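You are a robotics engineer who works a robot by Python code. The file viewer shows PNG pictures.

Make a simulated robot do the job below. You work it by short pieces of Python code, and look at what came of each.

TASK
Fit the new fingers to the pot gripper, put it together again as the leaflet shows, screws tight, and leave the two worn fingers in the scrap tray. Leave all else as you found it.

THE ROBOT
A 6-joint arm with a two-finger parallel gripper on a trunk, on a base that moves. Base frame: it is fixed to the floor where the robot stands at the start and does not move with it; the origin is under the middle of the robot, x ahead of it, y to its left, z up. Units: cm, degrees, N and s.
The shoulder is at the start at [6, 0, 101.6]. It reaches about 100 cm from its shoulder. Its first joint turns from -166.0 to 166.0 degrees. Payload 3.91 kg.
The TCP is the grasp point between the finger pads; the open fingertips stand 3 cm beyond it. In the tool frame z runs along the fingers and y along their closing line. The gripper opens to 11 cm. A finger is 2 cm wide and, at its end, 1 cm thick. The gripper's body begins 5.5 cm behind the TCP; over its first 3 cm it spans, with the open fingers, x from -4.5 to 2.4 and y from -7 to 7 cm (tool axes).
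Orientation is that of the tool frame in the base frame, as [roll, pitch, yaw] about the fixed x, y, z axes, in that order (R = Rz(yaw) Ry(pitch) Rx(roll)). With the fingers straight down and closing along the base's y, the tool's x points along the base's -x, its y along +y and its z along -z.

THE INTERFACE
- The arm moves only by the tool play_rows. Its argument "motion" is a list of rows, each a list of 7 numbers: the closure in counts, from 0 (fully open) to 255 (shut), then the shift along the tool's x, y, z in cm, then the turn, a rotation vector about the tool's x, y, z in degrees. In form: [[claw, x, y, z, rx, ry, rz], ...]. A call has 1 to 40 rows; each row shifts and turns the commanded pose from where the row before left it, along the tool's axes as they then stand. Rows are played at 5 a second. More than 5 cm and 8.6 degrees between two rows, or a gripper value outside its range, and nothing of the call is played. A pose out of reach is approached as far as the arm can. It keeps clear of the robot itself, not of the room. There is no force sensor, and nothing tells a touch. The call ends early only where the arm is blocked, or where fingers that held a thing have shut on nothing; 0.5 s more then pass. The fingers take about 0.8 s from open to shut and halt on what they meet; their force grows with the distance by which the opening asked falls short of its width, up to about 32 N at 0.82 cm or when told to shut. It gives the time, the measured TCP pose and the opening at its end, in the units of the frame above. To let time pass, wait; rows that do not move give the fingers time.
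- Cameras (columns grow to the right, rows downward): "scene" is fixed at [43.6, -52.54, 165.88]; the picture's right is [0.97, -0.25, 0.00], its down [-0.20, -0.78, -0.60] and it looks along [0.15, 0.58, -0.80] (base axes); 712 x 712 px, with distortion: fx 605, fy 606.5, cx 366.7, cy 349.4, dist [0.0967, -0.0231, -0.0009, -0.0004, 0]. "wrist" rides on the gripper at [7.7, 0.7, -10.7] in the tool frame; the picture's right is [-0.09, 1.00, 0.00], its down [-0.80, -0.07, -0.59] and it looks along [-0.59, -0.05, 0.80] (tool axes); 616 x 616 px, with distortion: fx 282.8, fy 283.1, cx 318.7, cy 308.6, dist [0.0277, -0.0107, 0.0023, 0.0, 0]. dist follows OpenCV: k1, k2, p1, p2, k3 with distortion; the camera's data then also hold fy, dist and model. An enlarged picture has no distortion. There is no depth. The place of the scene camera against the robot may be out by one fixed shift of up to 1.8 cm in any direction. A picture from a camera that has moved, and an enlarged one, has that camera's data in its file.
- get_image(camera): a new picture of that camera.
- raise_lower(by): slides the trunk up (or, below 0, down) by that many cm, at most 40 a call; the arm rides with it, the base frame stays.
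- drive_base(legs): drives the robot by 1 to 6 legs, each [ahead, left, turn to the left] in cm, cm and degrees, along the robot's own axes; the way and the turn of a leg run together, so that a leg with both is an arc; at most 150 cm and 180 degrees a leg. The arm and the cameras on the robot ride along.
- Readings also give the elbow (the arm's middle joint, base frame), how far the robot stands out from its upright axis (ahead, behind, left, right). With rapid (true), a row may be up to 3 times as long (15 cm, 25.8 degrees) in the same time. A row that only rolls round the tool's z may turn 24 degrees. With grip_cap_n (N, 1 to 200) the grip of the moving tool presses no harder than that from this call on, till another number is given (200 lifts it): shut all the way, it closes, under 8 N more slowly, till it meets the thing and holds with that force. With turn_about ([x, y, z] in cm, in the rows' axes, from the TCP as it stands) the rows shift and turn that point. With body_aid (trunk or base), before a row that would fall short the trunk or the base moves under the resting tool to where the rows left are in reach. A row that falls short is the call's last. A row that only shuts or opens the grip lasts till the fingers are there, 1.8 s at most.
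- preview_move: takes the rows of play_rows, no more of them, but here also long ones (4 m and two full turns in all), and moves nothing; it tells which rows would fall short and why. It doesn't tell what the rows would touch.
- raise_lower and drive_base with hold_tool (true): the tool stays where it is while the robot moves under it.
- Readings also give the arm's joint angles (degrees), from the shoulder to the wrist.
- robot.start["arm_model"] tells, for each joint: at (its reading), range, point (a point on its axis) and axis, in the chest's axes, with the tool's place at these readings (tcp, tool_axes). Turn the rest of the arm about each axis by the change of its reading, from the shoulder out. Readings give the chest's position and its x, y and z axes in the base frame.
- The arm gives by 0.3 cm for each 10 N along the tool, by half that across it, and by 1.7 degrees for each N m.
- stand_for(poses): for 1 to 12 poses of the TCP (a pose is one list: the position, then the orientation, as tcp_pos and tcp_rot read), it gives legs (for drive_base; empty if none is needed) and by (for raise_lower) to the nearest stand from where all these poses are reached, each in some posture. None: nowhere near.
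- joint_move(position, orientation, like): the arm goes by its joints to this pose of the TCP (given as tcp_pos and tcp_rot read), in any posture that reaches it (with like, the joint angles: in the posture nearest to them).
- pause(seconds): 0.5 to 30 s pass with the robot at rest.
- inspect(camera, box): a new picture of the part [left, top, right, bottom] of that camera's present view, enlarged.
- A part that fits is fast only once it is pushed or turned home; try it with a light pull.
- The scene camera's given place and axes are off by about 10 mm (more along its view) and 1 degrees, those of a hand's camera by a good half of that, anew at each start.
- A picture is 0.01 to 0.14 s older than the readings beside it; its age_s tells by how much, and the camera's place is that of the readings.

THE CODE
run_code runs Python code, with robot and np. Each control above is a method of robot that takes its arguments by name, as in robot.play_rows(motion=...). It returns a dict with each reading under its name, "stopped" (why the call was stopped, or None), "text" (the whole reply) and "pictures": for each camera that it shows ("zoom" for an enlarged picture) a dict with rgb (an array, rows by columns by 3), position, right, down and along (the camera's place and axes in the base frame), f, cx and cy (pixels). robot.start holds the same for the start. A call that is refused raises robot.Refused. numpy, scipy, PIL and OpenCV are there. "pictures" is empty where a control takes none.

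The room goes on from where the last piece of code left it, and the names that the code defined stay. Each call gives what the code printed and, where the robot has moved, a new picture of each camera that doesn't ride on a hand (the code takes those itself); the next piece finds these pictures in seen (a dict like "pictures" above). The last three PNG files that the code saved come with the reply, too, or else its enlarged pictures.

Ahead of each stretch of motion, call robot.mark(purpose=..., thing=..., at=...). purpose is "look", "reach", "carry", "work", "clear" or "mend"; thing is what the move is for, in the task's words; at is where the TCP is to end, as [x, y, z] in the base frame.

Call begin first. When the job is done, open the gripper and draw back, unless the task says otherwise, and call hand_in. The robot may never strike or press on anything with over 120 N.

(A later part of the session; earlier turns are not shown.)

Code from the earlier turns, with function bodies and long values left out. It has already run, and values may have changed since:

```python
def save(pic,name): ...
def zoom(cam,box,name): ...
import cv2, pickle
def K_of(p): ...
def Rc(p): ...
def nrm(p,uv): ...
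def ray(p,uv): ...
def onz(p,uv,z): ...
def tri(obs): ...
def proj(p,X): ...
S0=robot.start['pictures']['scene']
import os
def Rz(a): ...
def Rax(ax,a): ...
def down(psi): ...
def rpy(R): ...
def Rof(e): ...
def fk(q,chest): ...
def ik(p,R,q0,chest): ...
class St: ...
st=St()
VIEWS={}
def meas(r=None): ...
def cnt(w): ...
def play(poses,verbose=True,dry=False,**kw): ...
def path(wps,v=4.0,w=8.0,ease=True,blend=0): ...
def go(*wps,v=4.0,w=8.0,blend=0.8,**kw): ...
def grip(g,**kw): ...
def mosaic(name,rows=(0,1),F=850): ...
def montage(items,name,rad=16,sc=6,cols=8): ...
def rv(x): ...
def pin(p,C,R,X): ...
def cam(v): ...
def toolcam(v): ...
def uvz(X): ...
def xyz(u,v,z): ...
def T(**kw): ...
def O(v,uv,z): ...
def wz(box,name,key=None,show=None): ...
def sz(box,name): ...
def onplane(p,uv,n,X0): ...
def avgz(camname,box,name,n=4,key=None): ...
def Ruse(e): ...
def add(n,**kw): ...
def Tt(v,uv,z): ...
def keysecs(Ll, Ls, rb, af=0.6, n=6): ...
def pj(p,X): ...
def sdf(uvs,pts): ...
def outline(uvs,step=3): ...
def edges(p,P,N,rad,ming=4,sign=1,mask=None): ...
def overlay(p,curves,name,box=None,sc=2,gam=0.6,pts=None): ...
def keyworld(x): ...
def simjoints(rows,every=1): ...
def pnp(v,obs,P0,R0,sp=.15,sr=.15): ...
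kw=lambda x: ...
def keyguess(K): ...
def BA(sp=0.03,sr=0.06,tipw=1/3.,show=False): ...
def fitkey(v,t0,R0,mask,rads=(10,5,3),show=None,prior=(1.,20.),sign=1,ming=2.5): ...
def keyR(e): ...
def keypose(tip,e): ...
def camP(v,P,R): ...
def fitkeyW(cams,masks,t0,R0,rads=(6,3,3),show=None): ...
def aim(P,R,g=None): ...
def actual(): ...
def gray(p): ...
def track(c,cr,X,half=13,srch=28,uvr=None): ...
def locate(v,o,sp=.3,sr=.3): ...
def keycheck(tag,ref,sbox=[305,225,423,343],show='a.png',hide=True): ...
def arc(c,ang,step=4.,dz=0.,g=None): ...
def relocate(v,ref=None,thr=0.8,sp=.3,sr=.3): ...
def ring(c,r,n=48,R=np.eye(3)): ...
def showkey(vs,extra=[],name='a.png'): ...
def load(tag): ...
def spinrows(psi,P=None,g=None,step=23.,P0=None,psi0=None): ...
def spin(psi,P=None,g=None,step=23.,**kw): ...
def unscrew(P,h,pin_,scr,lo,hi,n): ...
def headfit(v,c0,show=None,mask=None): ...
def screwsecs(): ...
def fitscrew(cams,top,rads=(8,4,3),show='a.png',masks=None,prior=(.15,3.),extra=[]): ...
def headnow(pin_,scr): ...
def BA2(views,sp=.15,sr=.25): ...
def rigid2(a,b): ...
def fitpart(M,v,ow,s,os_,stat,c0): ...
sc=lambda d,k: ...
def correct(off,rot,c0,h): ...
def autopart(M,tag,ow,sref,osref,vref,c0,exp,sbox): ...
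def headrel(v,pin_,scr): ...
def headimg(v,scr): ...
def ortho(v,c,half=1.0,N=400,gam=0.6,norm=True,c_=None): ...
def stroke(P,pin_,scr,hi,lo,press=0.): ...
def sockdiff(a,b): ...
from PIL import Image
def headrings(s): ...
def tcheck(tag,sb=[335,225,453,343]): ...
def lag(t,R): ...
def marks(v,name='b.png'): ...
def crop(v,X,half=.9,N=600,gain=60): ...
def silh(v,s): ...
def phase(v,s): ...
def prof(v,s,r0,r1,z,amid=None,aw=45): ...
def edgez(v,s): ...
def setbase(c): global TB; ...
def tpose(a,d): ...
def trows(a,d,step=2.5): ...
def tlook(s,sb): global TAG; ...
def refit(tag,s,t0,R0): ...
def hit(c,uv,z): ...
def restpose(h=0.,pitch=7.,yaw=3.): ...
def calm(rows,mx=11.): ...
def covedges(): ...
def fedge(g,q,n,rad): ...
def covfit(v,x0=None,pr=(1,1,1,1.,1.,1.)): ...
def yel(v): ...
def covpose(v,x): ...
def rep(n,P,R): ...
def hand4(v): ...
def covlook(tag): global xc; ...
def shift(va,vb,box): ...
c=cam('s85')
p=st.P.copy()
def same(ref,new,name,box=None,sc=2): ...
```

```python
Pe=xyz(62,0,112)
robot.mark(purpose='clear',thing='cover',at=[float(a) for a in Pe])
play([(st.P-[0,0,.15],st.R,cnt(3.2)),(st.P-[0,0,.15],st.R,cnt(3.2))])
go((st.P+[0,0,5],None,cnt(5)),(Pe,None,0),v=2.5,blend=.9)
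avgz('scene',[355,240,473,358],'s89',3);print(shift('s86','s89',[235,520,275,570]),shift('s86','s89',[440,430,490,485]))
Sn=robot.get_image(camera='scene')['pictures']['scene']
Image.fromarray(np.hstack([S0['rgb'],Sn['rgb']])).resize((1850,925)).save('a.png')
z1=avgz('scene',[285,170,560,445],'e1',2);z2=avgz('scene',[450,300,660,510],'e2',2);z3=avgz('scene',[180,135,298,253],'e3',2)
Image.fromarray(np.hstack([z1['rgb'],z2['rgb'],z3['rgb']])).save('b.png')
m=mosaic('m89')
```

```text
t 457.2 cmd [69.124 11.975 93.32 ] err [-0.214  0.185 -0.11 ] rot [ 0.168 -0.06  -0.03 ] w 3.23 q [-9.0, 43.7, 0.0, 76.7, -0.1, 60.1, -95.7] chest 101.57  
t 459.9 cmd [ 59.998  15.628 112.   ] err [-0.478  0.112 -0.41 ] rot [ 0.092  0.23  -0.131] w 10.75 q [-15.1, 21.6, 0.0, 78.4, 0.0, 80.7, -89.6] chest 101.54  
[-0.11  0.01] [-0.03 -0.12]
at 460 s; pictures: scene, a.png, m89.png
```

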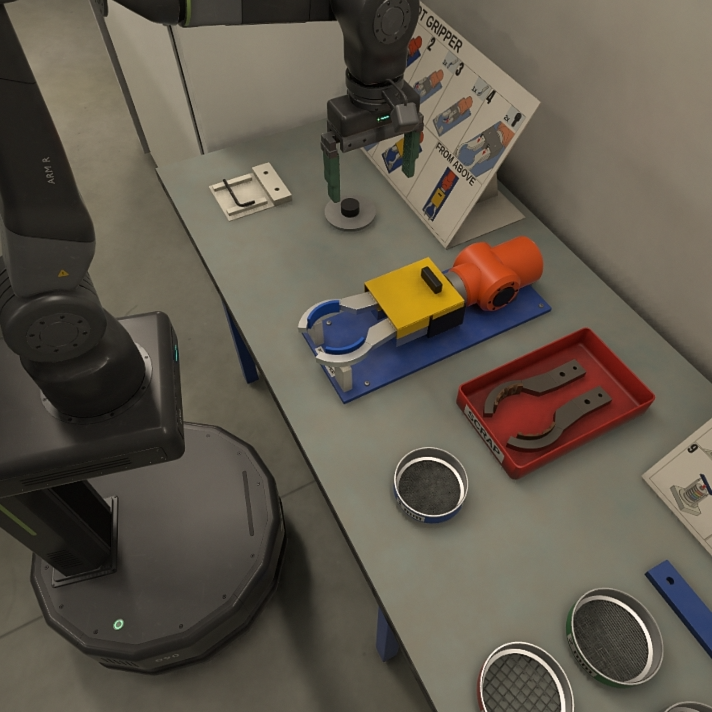

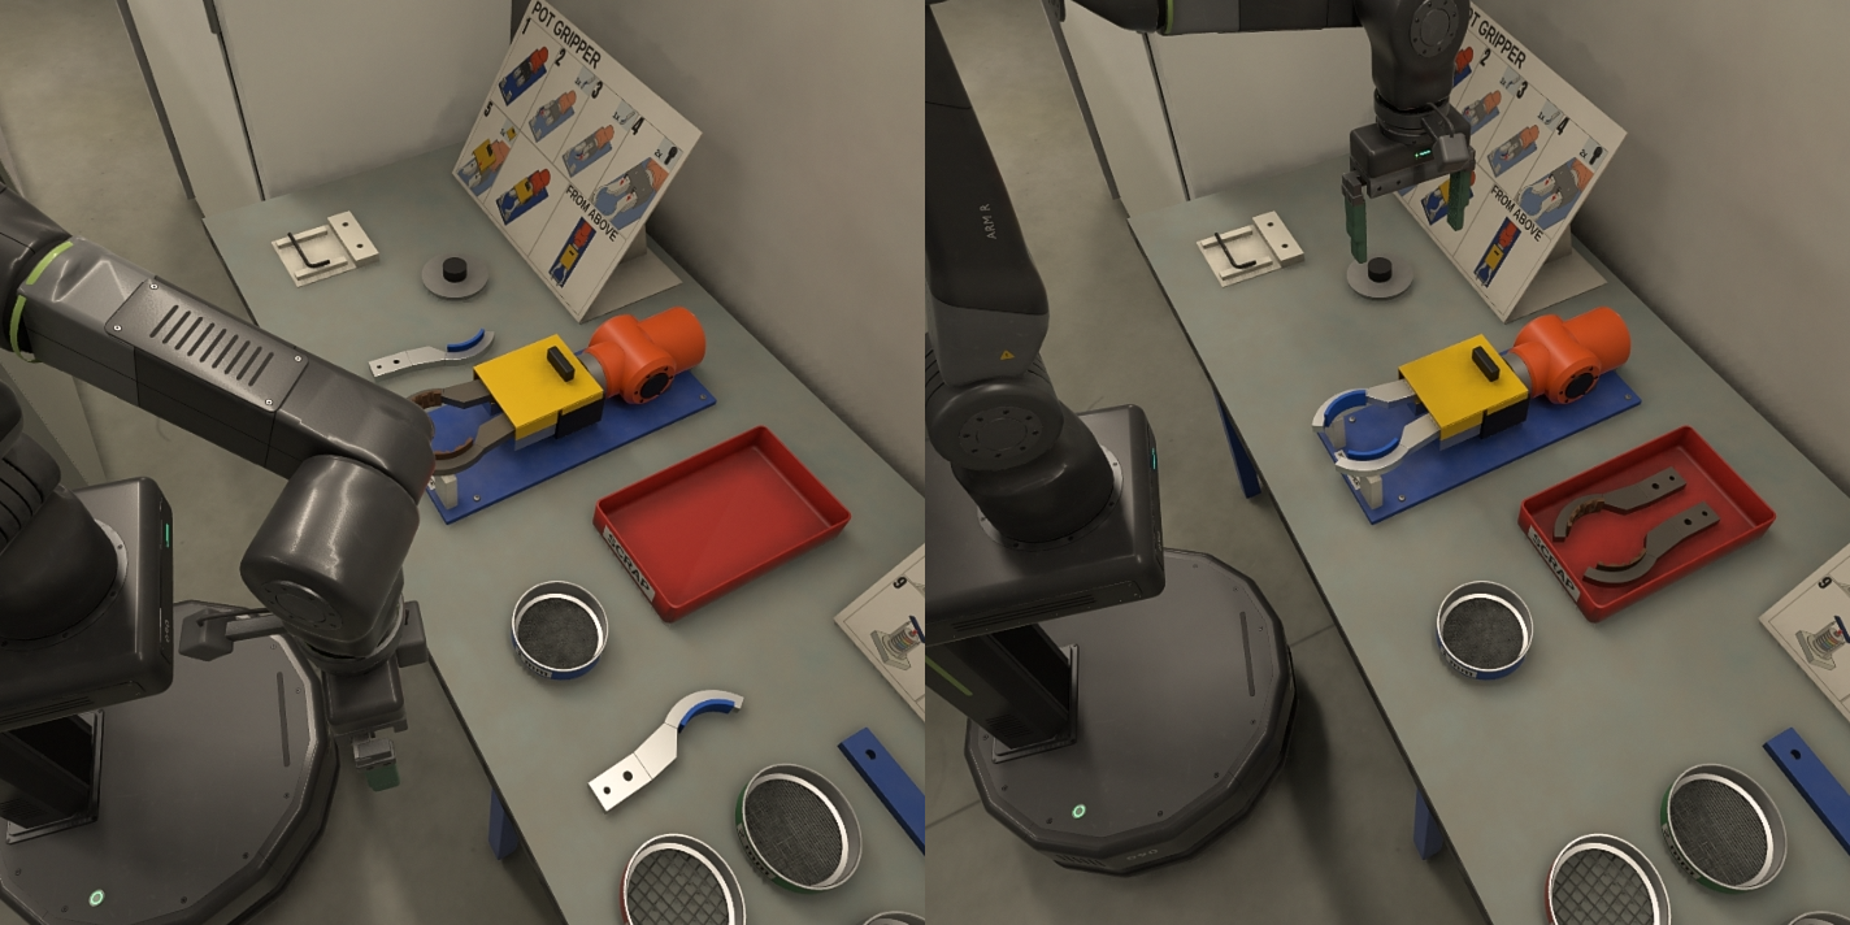

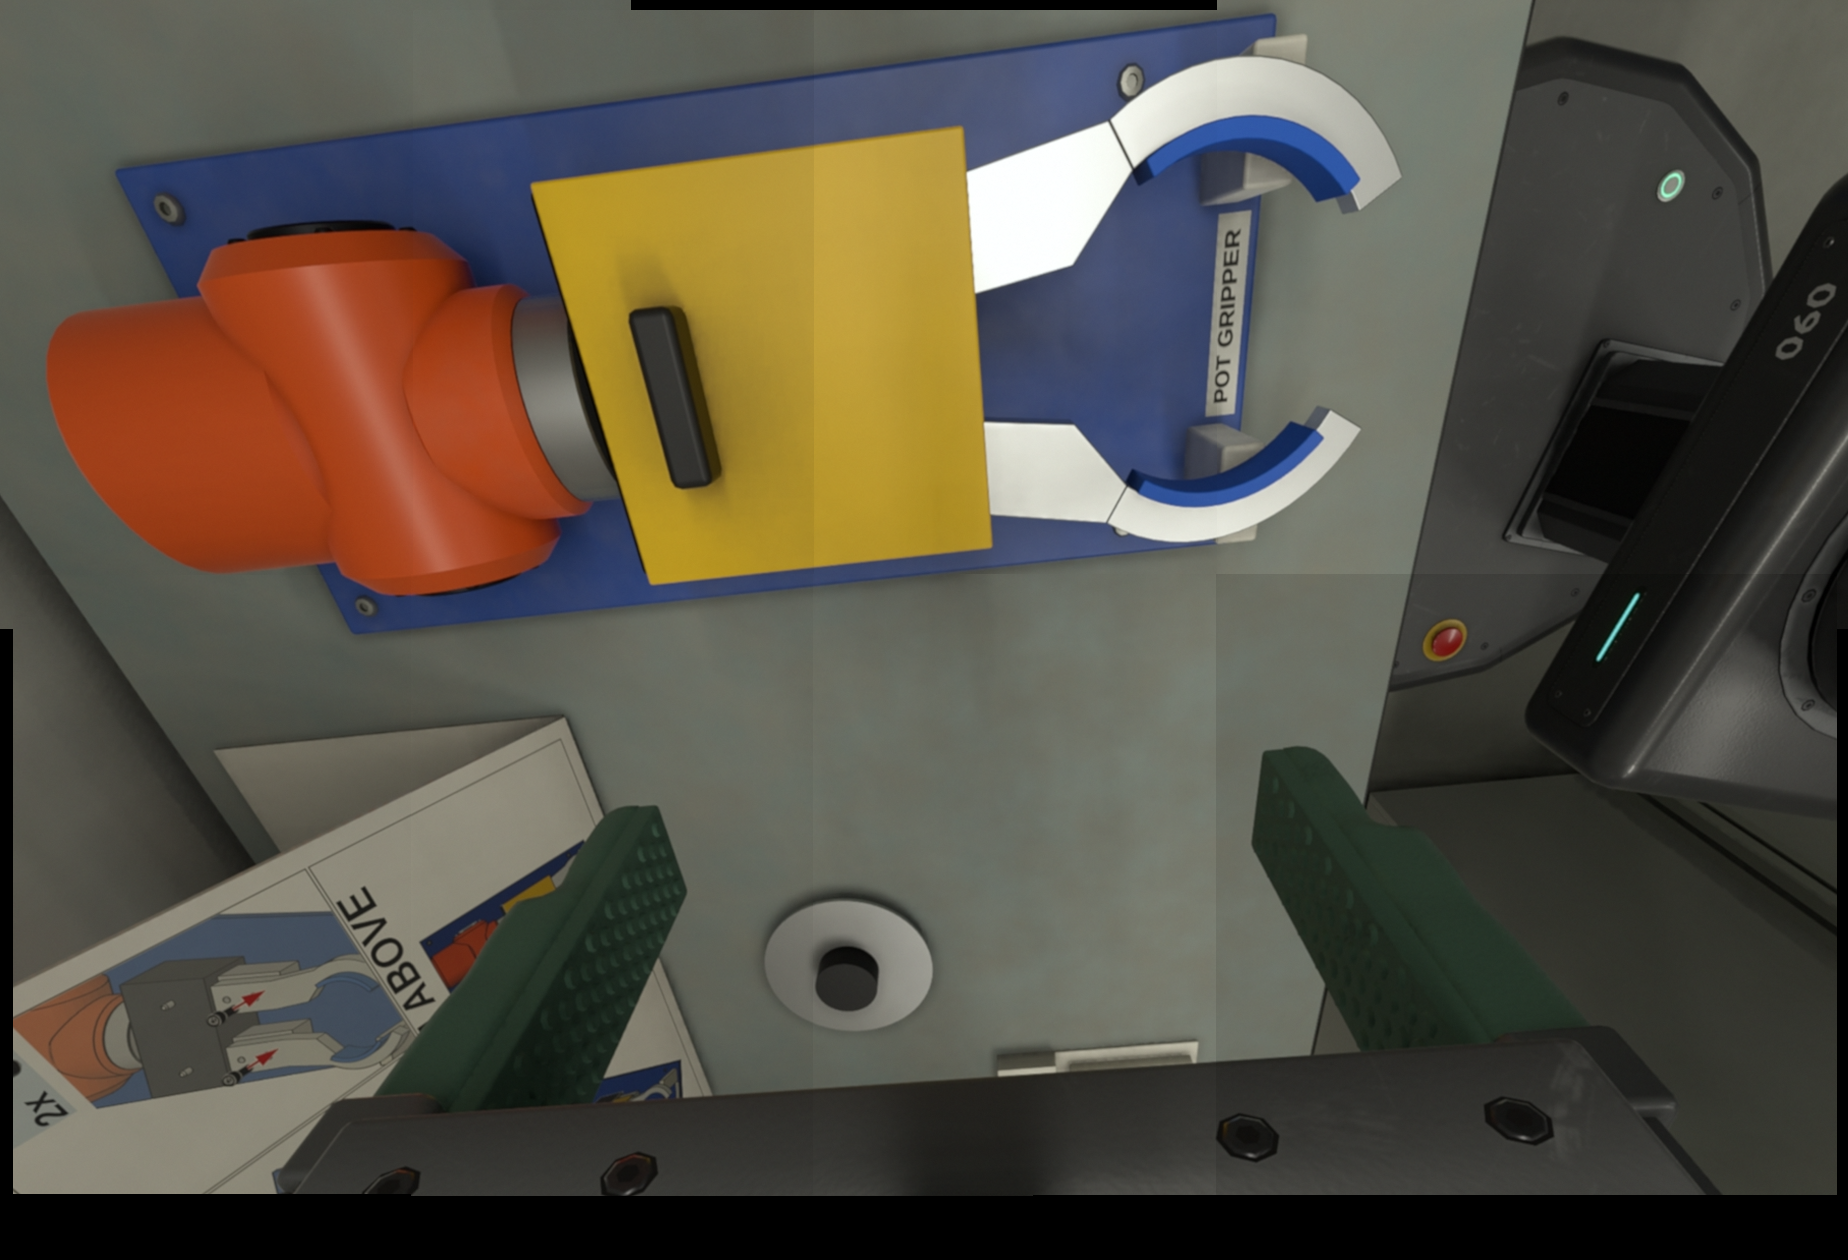

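Request:
hand_in()

```text
Handed in.
```

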